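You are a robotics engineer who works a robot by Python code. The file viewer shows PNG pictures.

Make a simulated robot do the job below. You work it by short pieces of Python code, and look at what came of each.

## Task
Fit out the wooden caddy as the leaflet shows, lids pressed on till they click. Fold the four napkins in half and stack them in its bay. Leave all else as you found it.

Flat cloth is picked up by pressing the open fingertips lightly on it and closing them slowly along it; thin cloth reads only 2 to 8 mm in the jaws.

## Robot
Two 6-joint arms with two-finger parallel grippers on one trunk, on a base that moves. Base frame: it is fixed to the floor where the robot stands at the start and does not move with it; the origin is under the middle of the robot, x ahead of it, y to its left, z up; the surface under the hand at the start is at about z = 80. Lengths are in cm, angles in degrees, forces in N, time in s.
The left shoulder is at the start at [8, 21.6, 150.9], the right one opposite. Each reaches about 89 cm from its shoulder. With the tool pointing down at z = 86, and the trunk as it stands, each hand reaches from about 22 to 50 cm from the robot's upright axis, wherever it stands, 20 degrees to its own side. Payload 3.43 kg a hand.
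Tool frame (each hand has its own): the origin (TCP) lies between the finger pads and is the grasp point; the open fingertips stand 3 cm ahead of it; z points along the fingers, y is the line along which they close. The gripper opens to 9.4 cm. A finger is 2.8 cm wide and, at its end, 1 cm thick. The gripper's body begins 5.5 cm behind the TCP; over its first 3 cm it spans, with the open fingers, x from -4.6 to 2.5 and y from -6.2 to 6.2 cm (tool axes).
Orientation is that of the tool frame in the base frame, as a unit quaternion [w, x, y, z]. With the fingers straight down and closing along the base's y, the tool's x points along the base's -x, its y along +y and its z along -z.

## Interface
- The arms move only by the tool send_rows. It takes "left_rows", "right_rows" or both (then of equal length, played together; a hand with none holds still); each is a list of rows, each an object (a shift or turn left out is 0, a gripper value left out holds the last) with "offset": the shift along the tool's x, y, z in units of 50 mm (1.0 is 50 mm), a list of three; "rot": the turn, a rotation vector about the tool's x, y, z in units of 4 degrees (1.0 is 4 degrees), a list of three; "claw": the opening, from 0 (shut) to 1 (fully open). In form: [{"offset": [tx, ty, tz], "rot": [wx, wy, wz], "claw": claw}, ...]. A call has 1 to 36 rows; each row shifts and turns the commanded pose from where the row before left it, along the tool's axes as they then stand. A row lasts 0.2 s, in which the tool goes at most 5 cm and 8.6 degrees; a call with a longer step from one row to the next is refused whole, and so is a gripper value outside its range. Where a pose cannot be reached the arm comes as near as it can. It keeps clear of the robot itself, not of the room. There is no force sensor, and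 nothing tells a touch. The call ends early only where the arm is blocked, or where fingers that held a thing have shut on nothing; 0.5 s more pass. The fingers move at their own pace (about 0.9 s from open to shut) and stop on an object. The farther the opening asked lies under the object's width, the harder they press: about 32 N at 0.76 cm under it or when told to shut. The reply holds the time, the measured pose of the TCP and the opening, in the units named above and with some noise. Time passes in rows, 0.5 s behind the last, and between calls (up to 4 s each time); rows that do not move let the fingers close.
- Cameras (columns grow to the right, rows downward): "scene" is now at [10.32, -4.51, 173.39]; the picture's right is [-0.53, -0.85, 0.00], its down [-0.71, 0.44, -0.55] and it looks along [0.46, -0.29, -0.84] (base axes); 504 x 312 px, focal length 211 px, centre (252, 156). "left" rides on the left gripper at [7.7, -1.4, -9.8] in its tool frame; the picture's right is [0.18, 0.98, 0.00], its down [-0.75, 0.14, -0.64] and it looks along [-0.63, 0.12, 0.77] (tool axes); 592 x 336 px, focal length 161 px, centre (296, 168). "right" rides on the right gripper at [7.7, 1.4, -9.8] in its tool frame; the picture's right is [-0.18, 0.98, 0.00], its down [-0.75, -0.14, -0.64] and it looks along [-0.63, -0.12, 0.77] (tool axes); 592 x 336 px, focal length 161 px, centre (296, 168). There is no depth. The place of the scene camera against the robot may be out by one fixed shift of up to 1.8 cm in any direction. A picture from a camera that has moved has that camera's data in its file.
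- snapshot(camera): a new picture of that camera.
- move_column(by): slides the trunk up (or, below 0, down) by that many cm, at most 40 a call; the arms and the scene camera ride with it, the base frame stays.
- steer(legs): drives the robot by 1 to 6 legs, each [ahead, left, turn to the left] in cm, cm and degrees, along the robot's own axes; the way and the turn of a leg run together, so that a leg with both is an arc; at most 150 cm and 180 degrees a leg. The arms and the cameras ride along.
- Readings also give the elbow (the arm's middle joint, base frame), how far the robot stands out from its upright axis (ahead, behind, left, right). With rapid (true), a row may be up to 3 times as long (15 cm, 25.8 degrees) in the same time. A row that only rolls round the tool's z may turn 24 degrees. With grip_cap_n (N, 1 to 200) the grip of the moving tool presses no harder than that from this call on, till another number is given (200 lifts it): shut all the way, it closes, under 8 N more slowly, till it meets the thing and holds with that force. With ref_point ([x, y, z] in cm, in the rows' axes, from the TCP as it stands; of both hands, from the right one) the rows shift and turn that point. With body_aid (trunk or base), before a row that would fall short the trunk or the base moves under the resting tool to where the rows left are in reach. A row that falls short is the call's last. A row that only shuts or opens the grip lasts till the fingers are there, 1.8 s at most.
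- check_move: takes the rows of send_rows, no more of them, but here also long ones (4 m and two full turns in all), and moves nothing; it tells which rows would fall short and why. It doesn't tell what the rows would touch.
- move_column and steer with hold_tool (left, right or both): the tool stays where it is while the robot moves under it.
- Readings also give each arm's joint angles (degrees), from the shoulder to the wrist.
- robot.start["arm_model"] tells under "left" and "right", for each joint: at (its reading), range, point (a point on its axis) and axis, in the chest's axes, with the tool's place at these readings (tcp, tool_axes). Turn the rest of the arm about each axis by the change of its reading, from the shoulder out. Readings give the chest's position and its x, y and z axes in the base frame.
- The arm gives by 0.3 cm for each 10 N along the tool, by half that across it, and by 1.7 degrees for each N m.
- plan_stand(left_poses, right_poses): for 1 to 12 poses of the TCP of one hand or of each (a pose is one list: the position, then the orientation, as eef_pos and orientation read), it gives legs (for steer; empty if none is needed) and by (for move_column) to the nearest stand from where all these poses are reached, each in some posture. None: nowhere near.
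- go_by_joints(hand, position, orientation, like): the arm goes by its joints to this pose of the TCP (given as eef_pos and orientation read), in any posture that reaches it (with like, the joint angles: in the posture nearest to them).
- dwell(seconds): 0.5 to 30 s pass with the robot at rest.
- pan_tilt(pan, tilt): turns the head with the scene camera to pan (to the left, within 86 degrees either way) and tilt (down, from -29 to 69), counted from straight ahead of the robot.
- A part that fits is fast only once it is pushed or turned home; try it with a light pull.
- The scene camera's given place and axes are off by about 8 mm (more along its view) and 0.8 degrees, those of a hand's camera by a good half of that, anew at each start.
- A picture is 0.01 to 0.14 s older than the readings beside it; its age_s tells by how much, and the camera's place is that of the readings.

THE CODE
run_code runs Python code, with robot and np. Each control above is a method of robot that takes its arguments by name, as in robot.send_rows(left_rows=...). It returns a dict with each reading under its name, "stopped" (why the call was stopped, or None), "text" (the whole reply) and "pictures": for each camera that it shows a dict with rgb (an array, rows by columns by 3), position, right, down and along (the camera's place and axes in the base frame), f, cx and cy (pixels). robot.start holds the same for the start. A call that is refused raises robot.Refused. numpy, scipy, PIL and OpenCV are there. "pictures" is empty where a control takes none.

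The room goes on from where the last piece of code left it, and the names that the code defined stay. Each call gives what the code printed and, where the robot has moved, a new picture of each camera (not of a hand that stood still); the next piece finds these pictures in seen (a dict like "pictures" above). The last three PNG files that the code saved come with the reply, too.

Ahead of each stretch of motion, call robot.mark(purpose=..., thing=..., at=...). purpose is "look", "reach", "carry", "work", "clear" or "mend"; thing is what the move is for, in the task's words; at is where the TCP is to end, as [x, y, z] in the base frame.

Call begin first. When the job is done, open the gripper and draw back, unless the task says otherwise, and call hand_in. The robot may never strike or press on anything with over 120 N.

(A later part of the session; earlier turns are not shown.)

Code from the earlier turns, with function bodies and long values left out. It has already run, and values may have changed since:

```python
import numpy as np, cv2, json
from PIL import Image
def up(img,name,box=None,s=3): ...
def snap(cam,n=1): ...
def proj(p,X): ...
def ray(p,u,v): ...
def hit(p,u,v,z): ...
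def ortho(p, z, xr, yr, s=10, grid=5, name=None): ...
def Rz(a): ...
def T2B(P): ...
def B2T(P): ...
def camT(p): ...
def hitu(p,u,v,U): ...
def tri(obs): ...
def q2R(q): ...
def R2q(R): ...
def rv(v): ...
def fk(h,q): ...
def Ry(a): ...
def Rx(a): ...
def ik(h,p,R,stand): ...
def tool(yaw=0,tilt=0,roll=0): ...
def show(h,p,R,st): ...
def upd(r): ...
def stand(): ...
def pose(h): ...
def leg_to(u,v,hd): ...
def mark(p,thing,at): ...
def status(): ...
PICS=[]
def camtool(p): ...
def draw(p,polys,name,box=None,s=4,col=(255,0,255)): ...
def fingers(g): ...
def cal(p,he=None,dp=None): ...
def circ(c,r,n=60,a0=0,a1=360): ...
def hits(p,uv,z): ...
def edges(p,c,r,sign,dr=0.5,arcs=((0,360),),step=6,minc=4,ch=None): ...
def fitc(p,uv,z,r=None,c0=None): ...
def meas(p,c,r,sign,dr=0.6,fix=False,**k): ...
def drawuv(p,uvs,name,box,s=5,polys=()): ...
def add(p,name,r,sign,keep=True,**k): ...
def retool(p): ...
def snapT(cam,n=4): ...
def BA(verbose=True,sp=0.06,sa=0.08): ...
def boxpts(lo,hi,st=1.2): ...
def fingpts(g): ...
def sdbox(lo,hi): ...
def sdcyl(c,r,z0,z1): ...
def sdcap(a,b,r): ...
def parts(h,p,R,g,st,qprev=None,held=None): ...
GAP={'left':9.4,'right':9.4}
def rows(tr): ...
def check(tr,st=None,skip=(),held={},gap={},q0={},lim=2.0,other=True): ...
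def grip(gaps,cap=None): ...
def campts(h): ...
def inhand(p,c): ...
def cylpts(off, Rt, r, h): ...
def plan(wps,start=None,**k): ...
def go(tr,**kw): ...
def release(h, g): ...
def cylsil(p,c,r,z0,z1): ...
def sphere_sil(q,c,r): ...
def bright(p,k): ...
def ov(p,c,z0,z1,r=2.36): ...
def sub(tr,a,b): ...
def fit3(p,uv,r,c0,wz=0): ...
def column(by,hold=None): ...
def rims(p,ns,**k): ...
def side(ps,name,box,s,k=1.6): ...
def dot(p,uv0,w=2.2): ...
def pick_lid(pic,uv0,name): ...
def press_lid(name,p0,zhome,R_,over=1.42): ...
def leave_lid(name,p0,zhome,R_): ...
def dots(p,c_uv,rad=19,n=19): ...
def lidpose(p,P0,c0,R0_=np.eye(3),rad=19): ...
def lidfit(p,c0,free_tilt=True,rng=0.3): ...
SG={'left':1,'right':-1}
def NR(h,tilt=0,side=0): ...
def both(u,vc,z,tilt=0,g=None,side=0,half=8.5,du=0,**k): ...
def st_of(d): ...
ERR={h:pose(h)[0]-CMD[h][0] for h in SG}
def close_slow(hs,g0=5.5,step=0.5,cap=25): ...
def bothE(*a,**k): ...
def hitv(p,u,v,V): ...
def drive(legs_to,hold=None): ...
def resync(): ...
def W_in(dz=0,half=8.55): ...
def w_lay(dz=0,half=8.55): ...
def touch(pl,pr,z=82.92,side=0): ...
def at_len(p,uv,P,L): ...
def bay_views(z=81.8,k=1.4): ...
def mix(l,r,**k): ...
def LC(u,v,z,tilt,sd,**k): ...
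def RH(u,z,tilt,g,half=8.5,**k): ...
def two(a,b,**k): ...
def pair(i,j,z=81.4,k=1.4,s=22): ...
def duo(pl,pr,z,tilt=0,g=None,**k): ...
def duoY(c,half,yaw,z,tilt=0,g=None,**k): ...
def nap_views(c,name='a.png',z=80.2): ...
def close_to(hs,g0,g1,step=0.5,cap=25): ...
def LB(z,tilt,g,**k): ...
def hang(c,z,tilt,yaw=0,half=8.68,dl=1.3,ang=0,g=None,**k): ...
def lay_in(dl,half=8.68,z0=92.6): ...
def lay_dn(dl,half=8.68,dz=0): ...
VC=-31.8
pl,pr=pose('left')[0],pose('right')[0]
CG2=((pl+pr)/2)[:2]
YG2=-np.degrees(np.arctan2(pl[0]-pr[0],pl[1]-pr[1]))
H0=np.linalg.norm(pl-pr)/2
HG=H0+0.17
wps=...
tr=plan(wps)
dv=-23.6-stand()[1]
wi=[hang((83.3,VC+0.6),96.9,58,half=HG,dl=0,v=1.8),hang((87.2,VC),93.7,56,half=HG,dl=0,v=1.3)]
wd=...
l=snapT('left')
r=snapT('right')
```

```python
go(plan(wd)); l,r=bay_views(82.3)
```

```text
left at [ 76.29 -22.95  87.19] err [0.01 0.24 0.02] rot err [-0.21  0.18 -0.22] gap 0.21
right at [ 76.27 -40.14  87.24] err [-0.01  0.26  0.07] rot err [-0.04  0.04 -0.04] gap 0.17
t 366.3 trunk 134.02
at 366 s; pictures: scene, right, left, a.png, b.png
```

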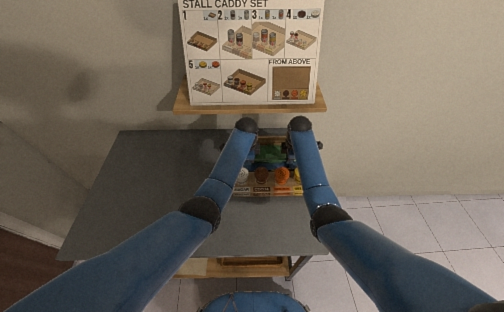

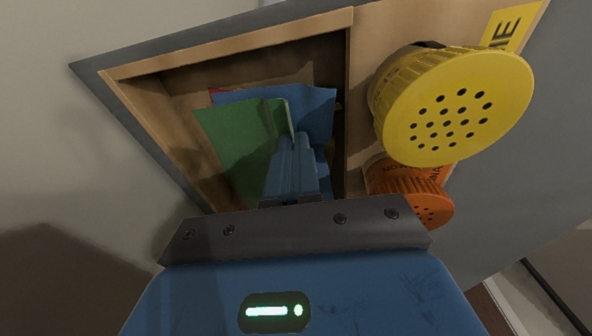

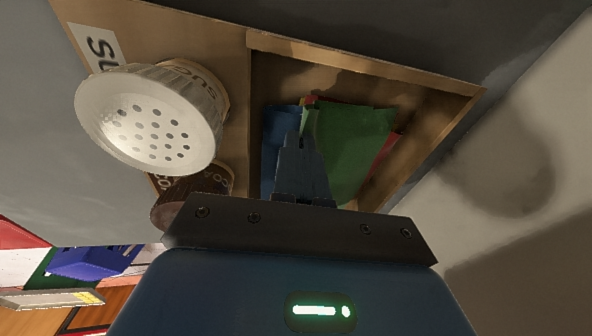

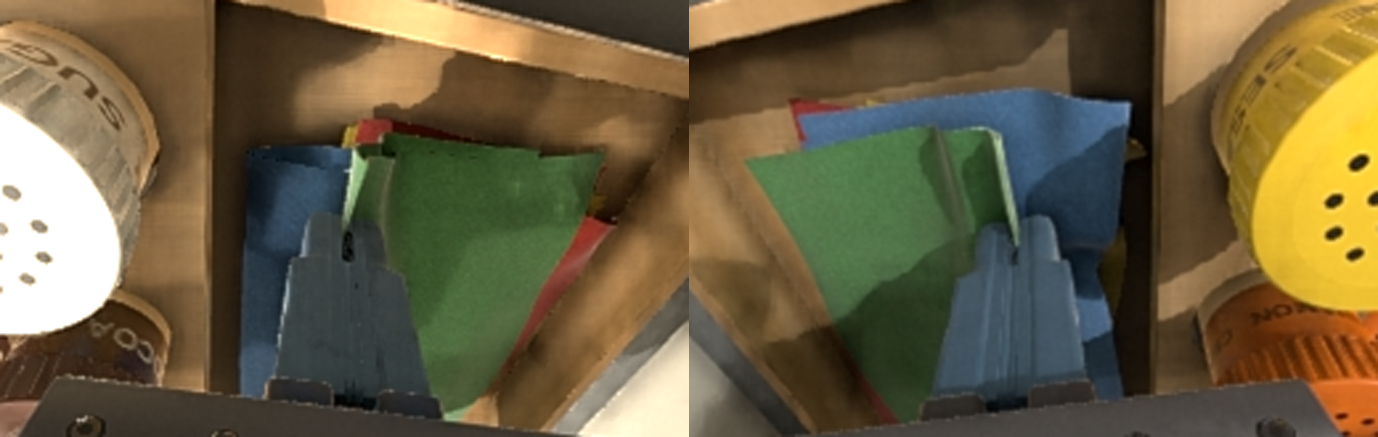

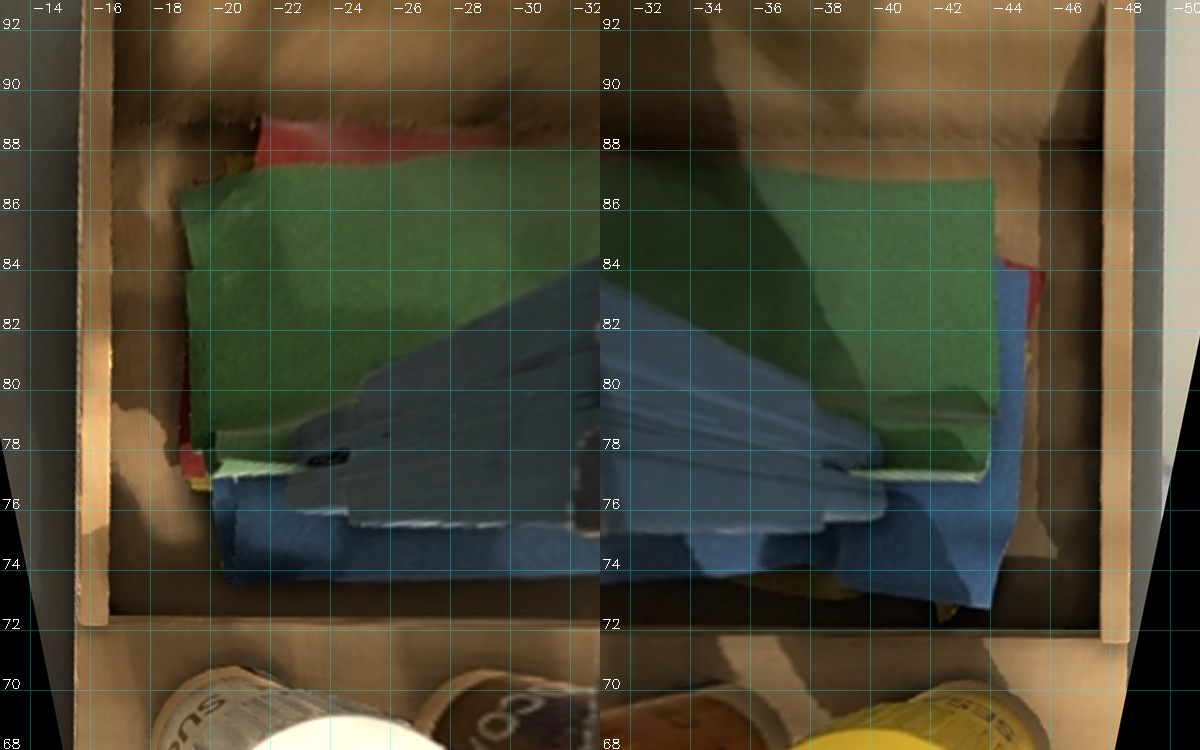

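```python
mark('clear','green napkin',[74.8,-31.6,95.3])
w0=[hang((76.1,VC),84.0,6.5,half=HG,dl=0,n=2)]
go(plan(w0))
for h in SG: GAP[h]=0.6
wps=[hang((76.1,VC),84.1,6.5,half=HG,dl=0,g=2.4,n=3),hang((75.3,VC),87.3,6,half=HG,dl=0,g=2.4,n=4),hang((76,VC),92.5,24,dl=0.0,g=4.0,half=8.6,n=3)]
tr=plan(wps); go(tr); l,r=bay_views(82.4)
```

```text
left at [ 75.8  -23.    86.97] err [ 0.04  0.19 -0.01] rot err [-0.22 -0.18 -0.21] gap 0.21
right at [ 75.75 -40.2   86.96] err [-0.01  0.21 -0.02] rot err [ 0.09 -0.12 -0.01] gap 0.17
t 367.4 trunk 134.02
left at [ 74.79 -22.89  95.26] err [0.01 0.31 0.02] rot err [-0.33  0.17 -0.36] gap 4.09
right at [ 74.79 -40.16  95.25] err [0.01 0.24 0.01] rot err [-0.13 -0.04  0.01] gap 3.88
t 371.7 trunk 134.02
at 372 s; pictures: scene, right, left, a.png, b.png
```

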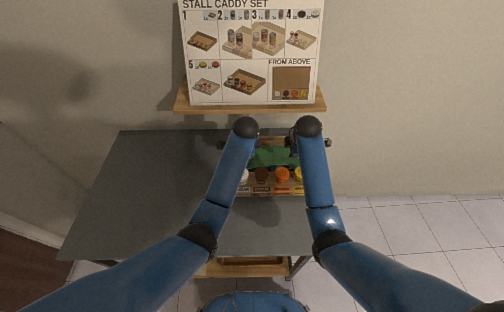

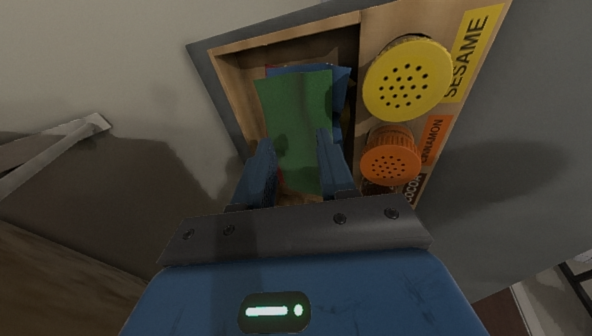

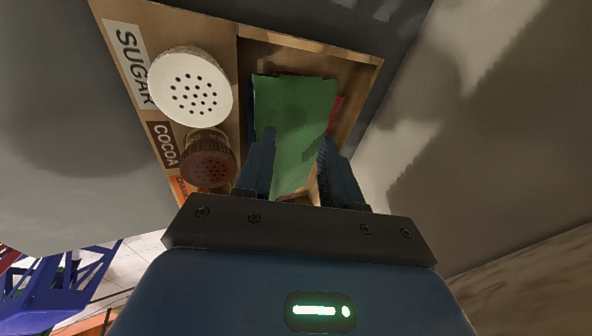

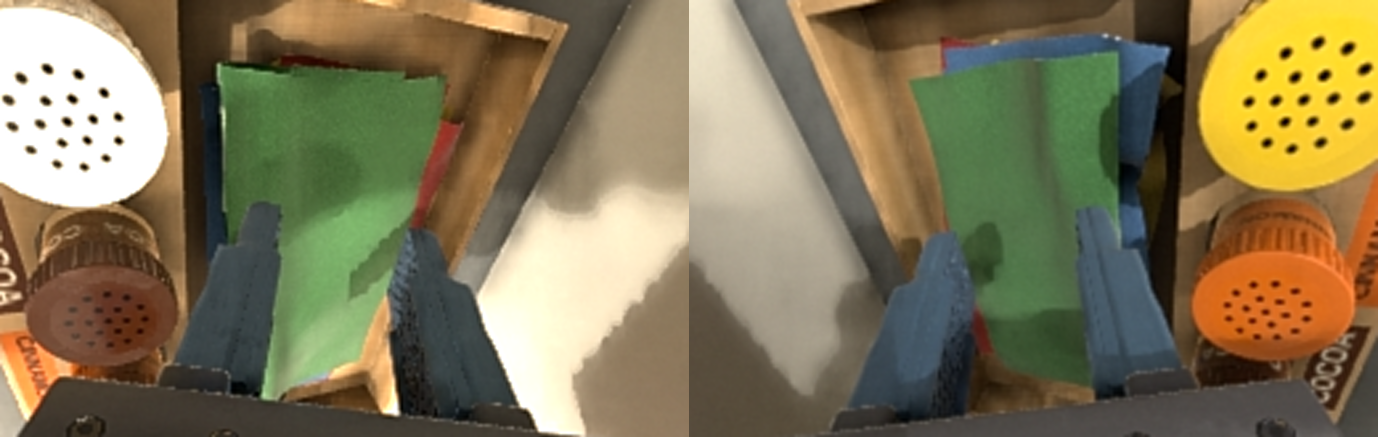

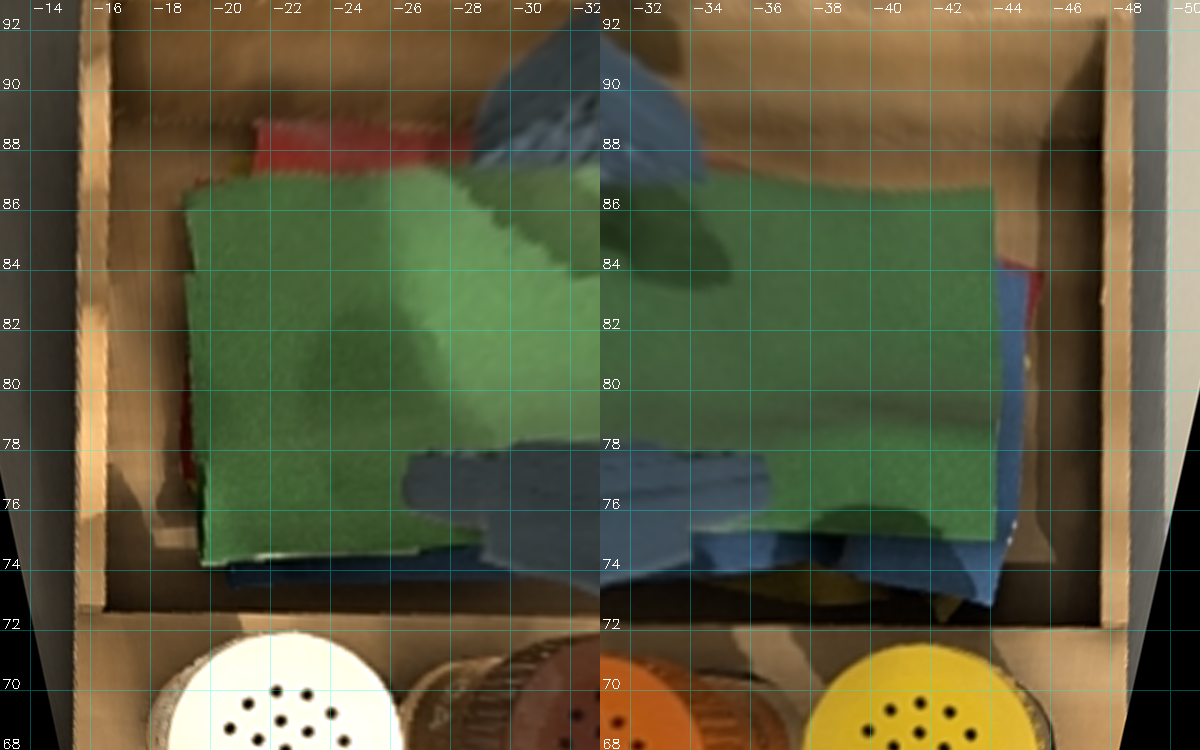

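```python
vb=stand()[1]
wps=[hang((70,VC+2),97,30,dl=0,half=11,g=6.5,v=2.8),hang((53,vb),101,35,dl=0,half=24,g=9.4,v=3.2)]
tr=plan(wps); check(tr); mark('clear','wooden caddy',[51.3,vb,103.5]); go(tr); status()
s=snapT('scene',6)
side([s],'a.png',(200,110,340,215),7,1.3); side([s],'b.png',(170,0,335,115),6,1.1)
```

```text
left rows 13 min margin -5 at 13 [   8.  -10.    0.  152.    4. -107.  -95.] max d 55.1 max jump 8 end q [   8.  -10.    0.  152.    4. -107.  -95.]
right rows 13 min margin -4 at 13 [   6.   -9.    0.  151.    4. -107.  -94.] max d 51.5 max jump 6 end q [   6.   -9.    0.  151.    4. -107.  -94.]
  arms apart 8.0 (0, 'body', 'body')
  close: []
left at [ 54.07  -2.   102.68] err [ 2.79 -2.56 -0.78] rot err [ 0.09  0.81 -0.17] gap 9.31
right at [ 53.72 -46.32 102.84] err [ 2.44  1.13 -0.62] rot err [0.05 0.75 0.25] gap 9.28
t 374.6 trunk 134.02
t 374.6 stopped None stand [ 11.58 -23.46  -0.6  134.02] out [49.0, 40.0, 35.0, 37.0]
  left [ 54.07  -2.   102.68] z [ 0.56 -0.   -0.83] y [ 0.83 -0.    0.56] gap 9.31 [0.6, -6.4, 0.0, 146.7, 0.0, -106.0, -90.1]
  right [ 53.72 -46.32 102.84] z [ 0.56  0.   -0.83] y [-0.83 -0.   -0.56] gap 9.28 [2.6, -6.0, 0.0, 146.7, 2.1, -106.4, -92.2]
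at 375 s; pictures: scene, right, left, a.png, b.png
```

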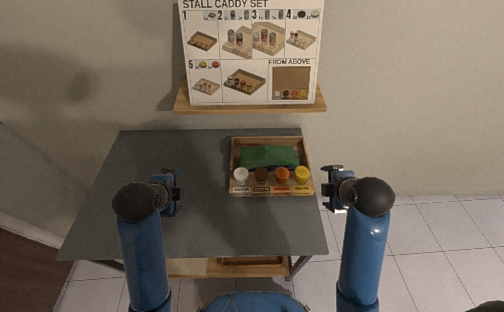

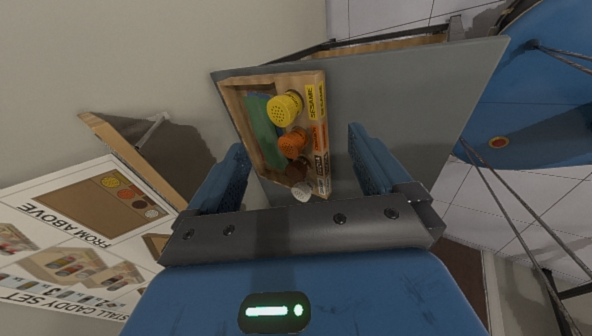

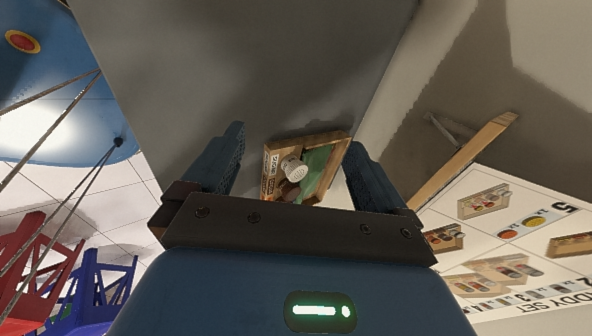

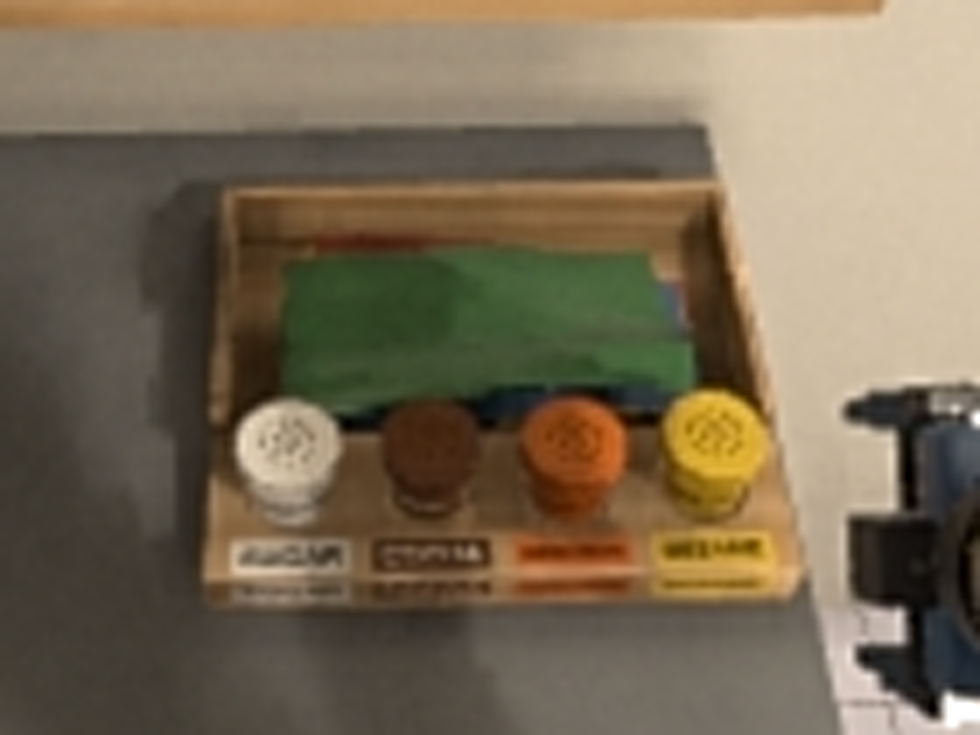

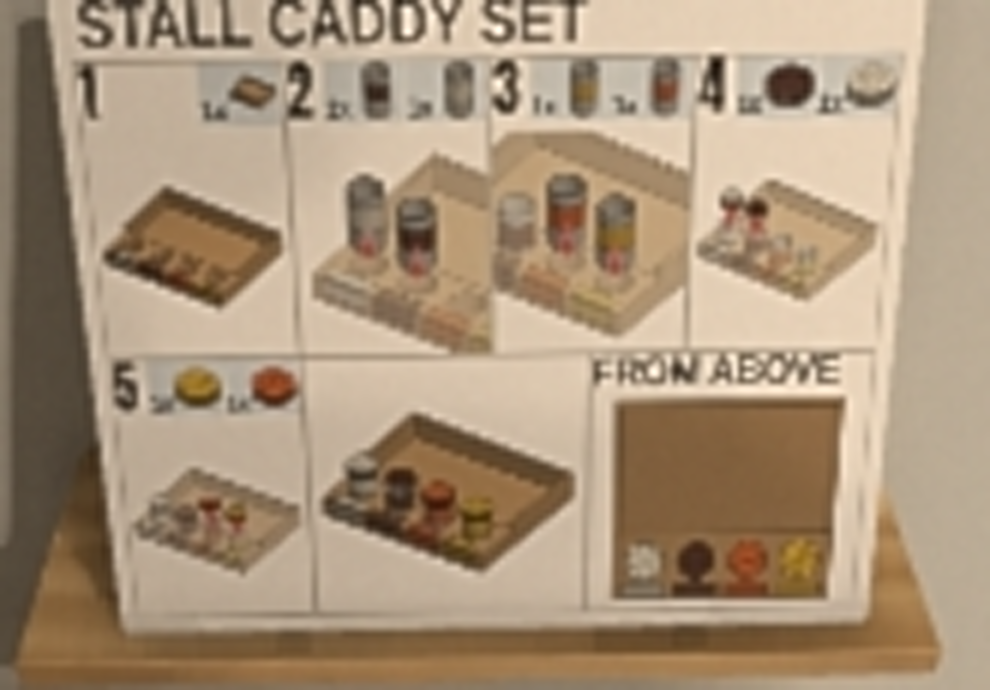

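```python
l=snapT('left',6); r=snapT('right',6)
A=np.rot90(draw(bright(l,1.5),[],None,(250,115,365,220),6),1); B=np.rot90(draw(bright(r,1.5),[],None,(205,60,345,210),5),-1)
H=max(A.shape[0],B.shape[0]); pad=lambda X:np.pad(X,((0,H-X.shape[0]),(0,0),(0,0)))
Image.fromarray(np.hstack([pad(A),pad(B)])).save('a.png')
p0=[p for p in PICS if p['cam']=='scene'][0]
Image.fromarray(np.hstack([ortho(bright(p0,1.3),80.2,(35,106),(-56,48),6.5,grid=10),ortho(bright(s,1.3),80.2,(35,106),(-56,48),6.5,grid=10)])).save('b.png')
```

```text
at 375 s; pictures: a.png, b.png
```

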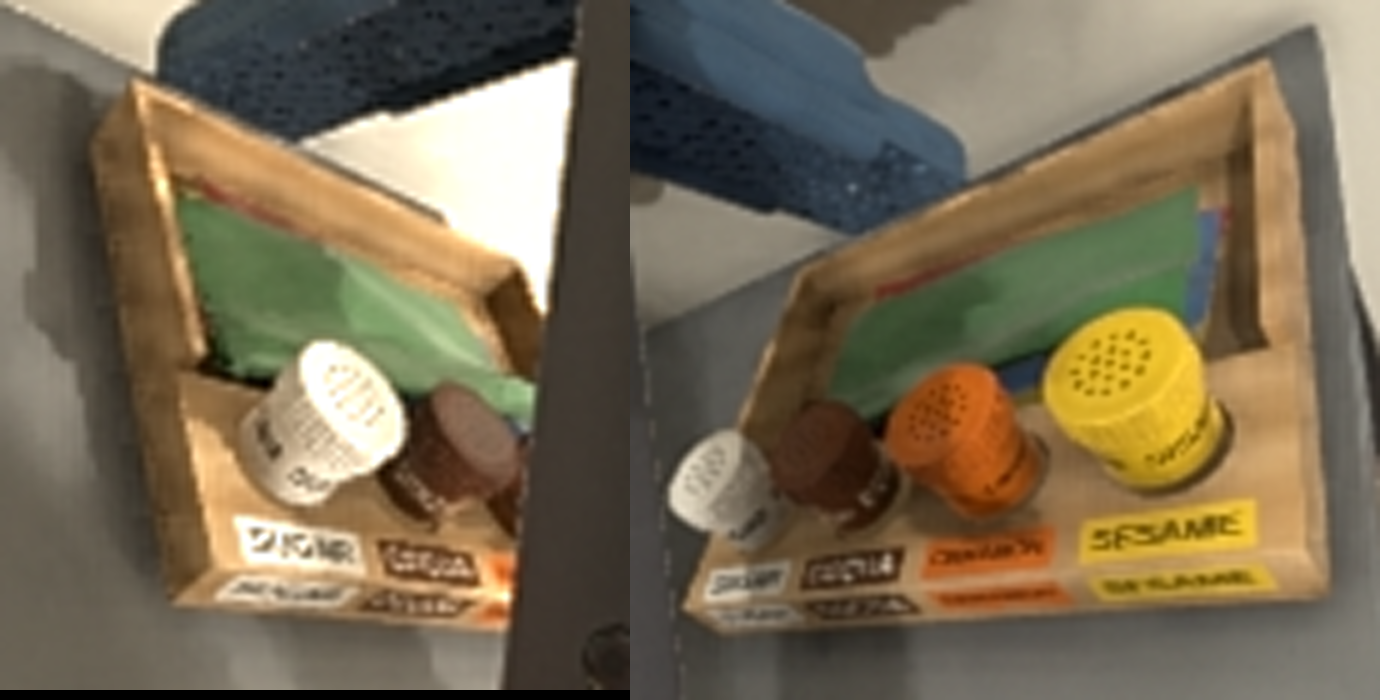

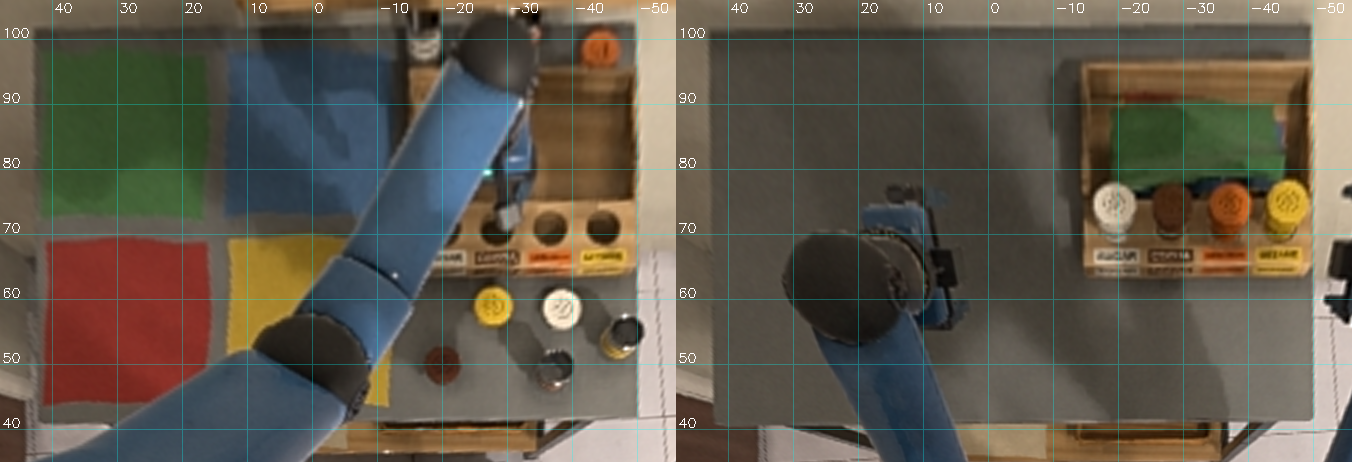

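Request:
hand_in()

```text
Handed in.
```

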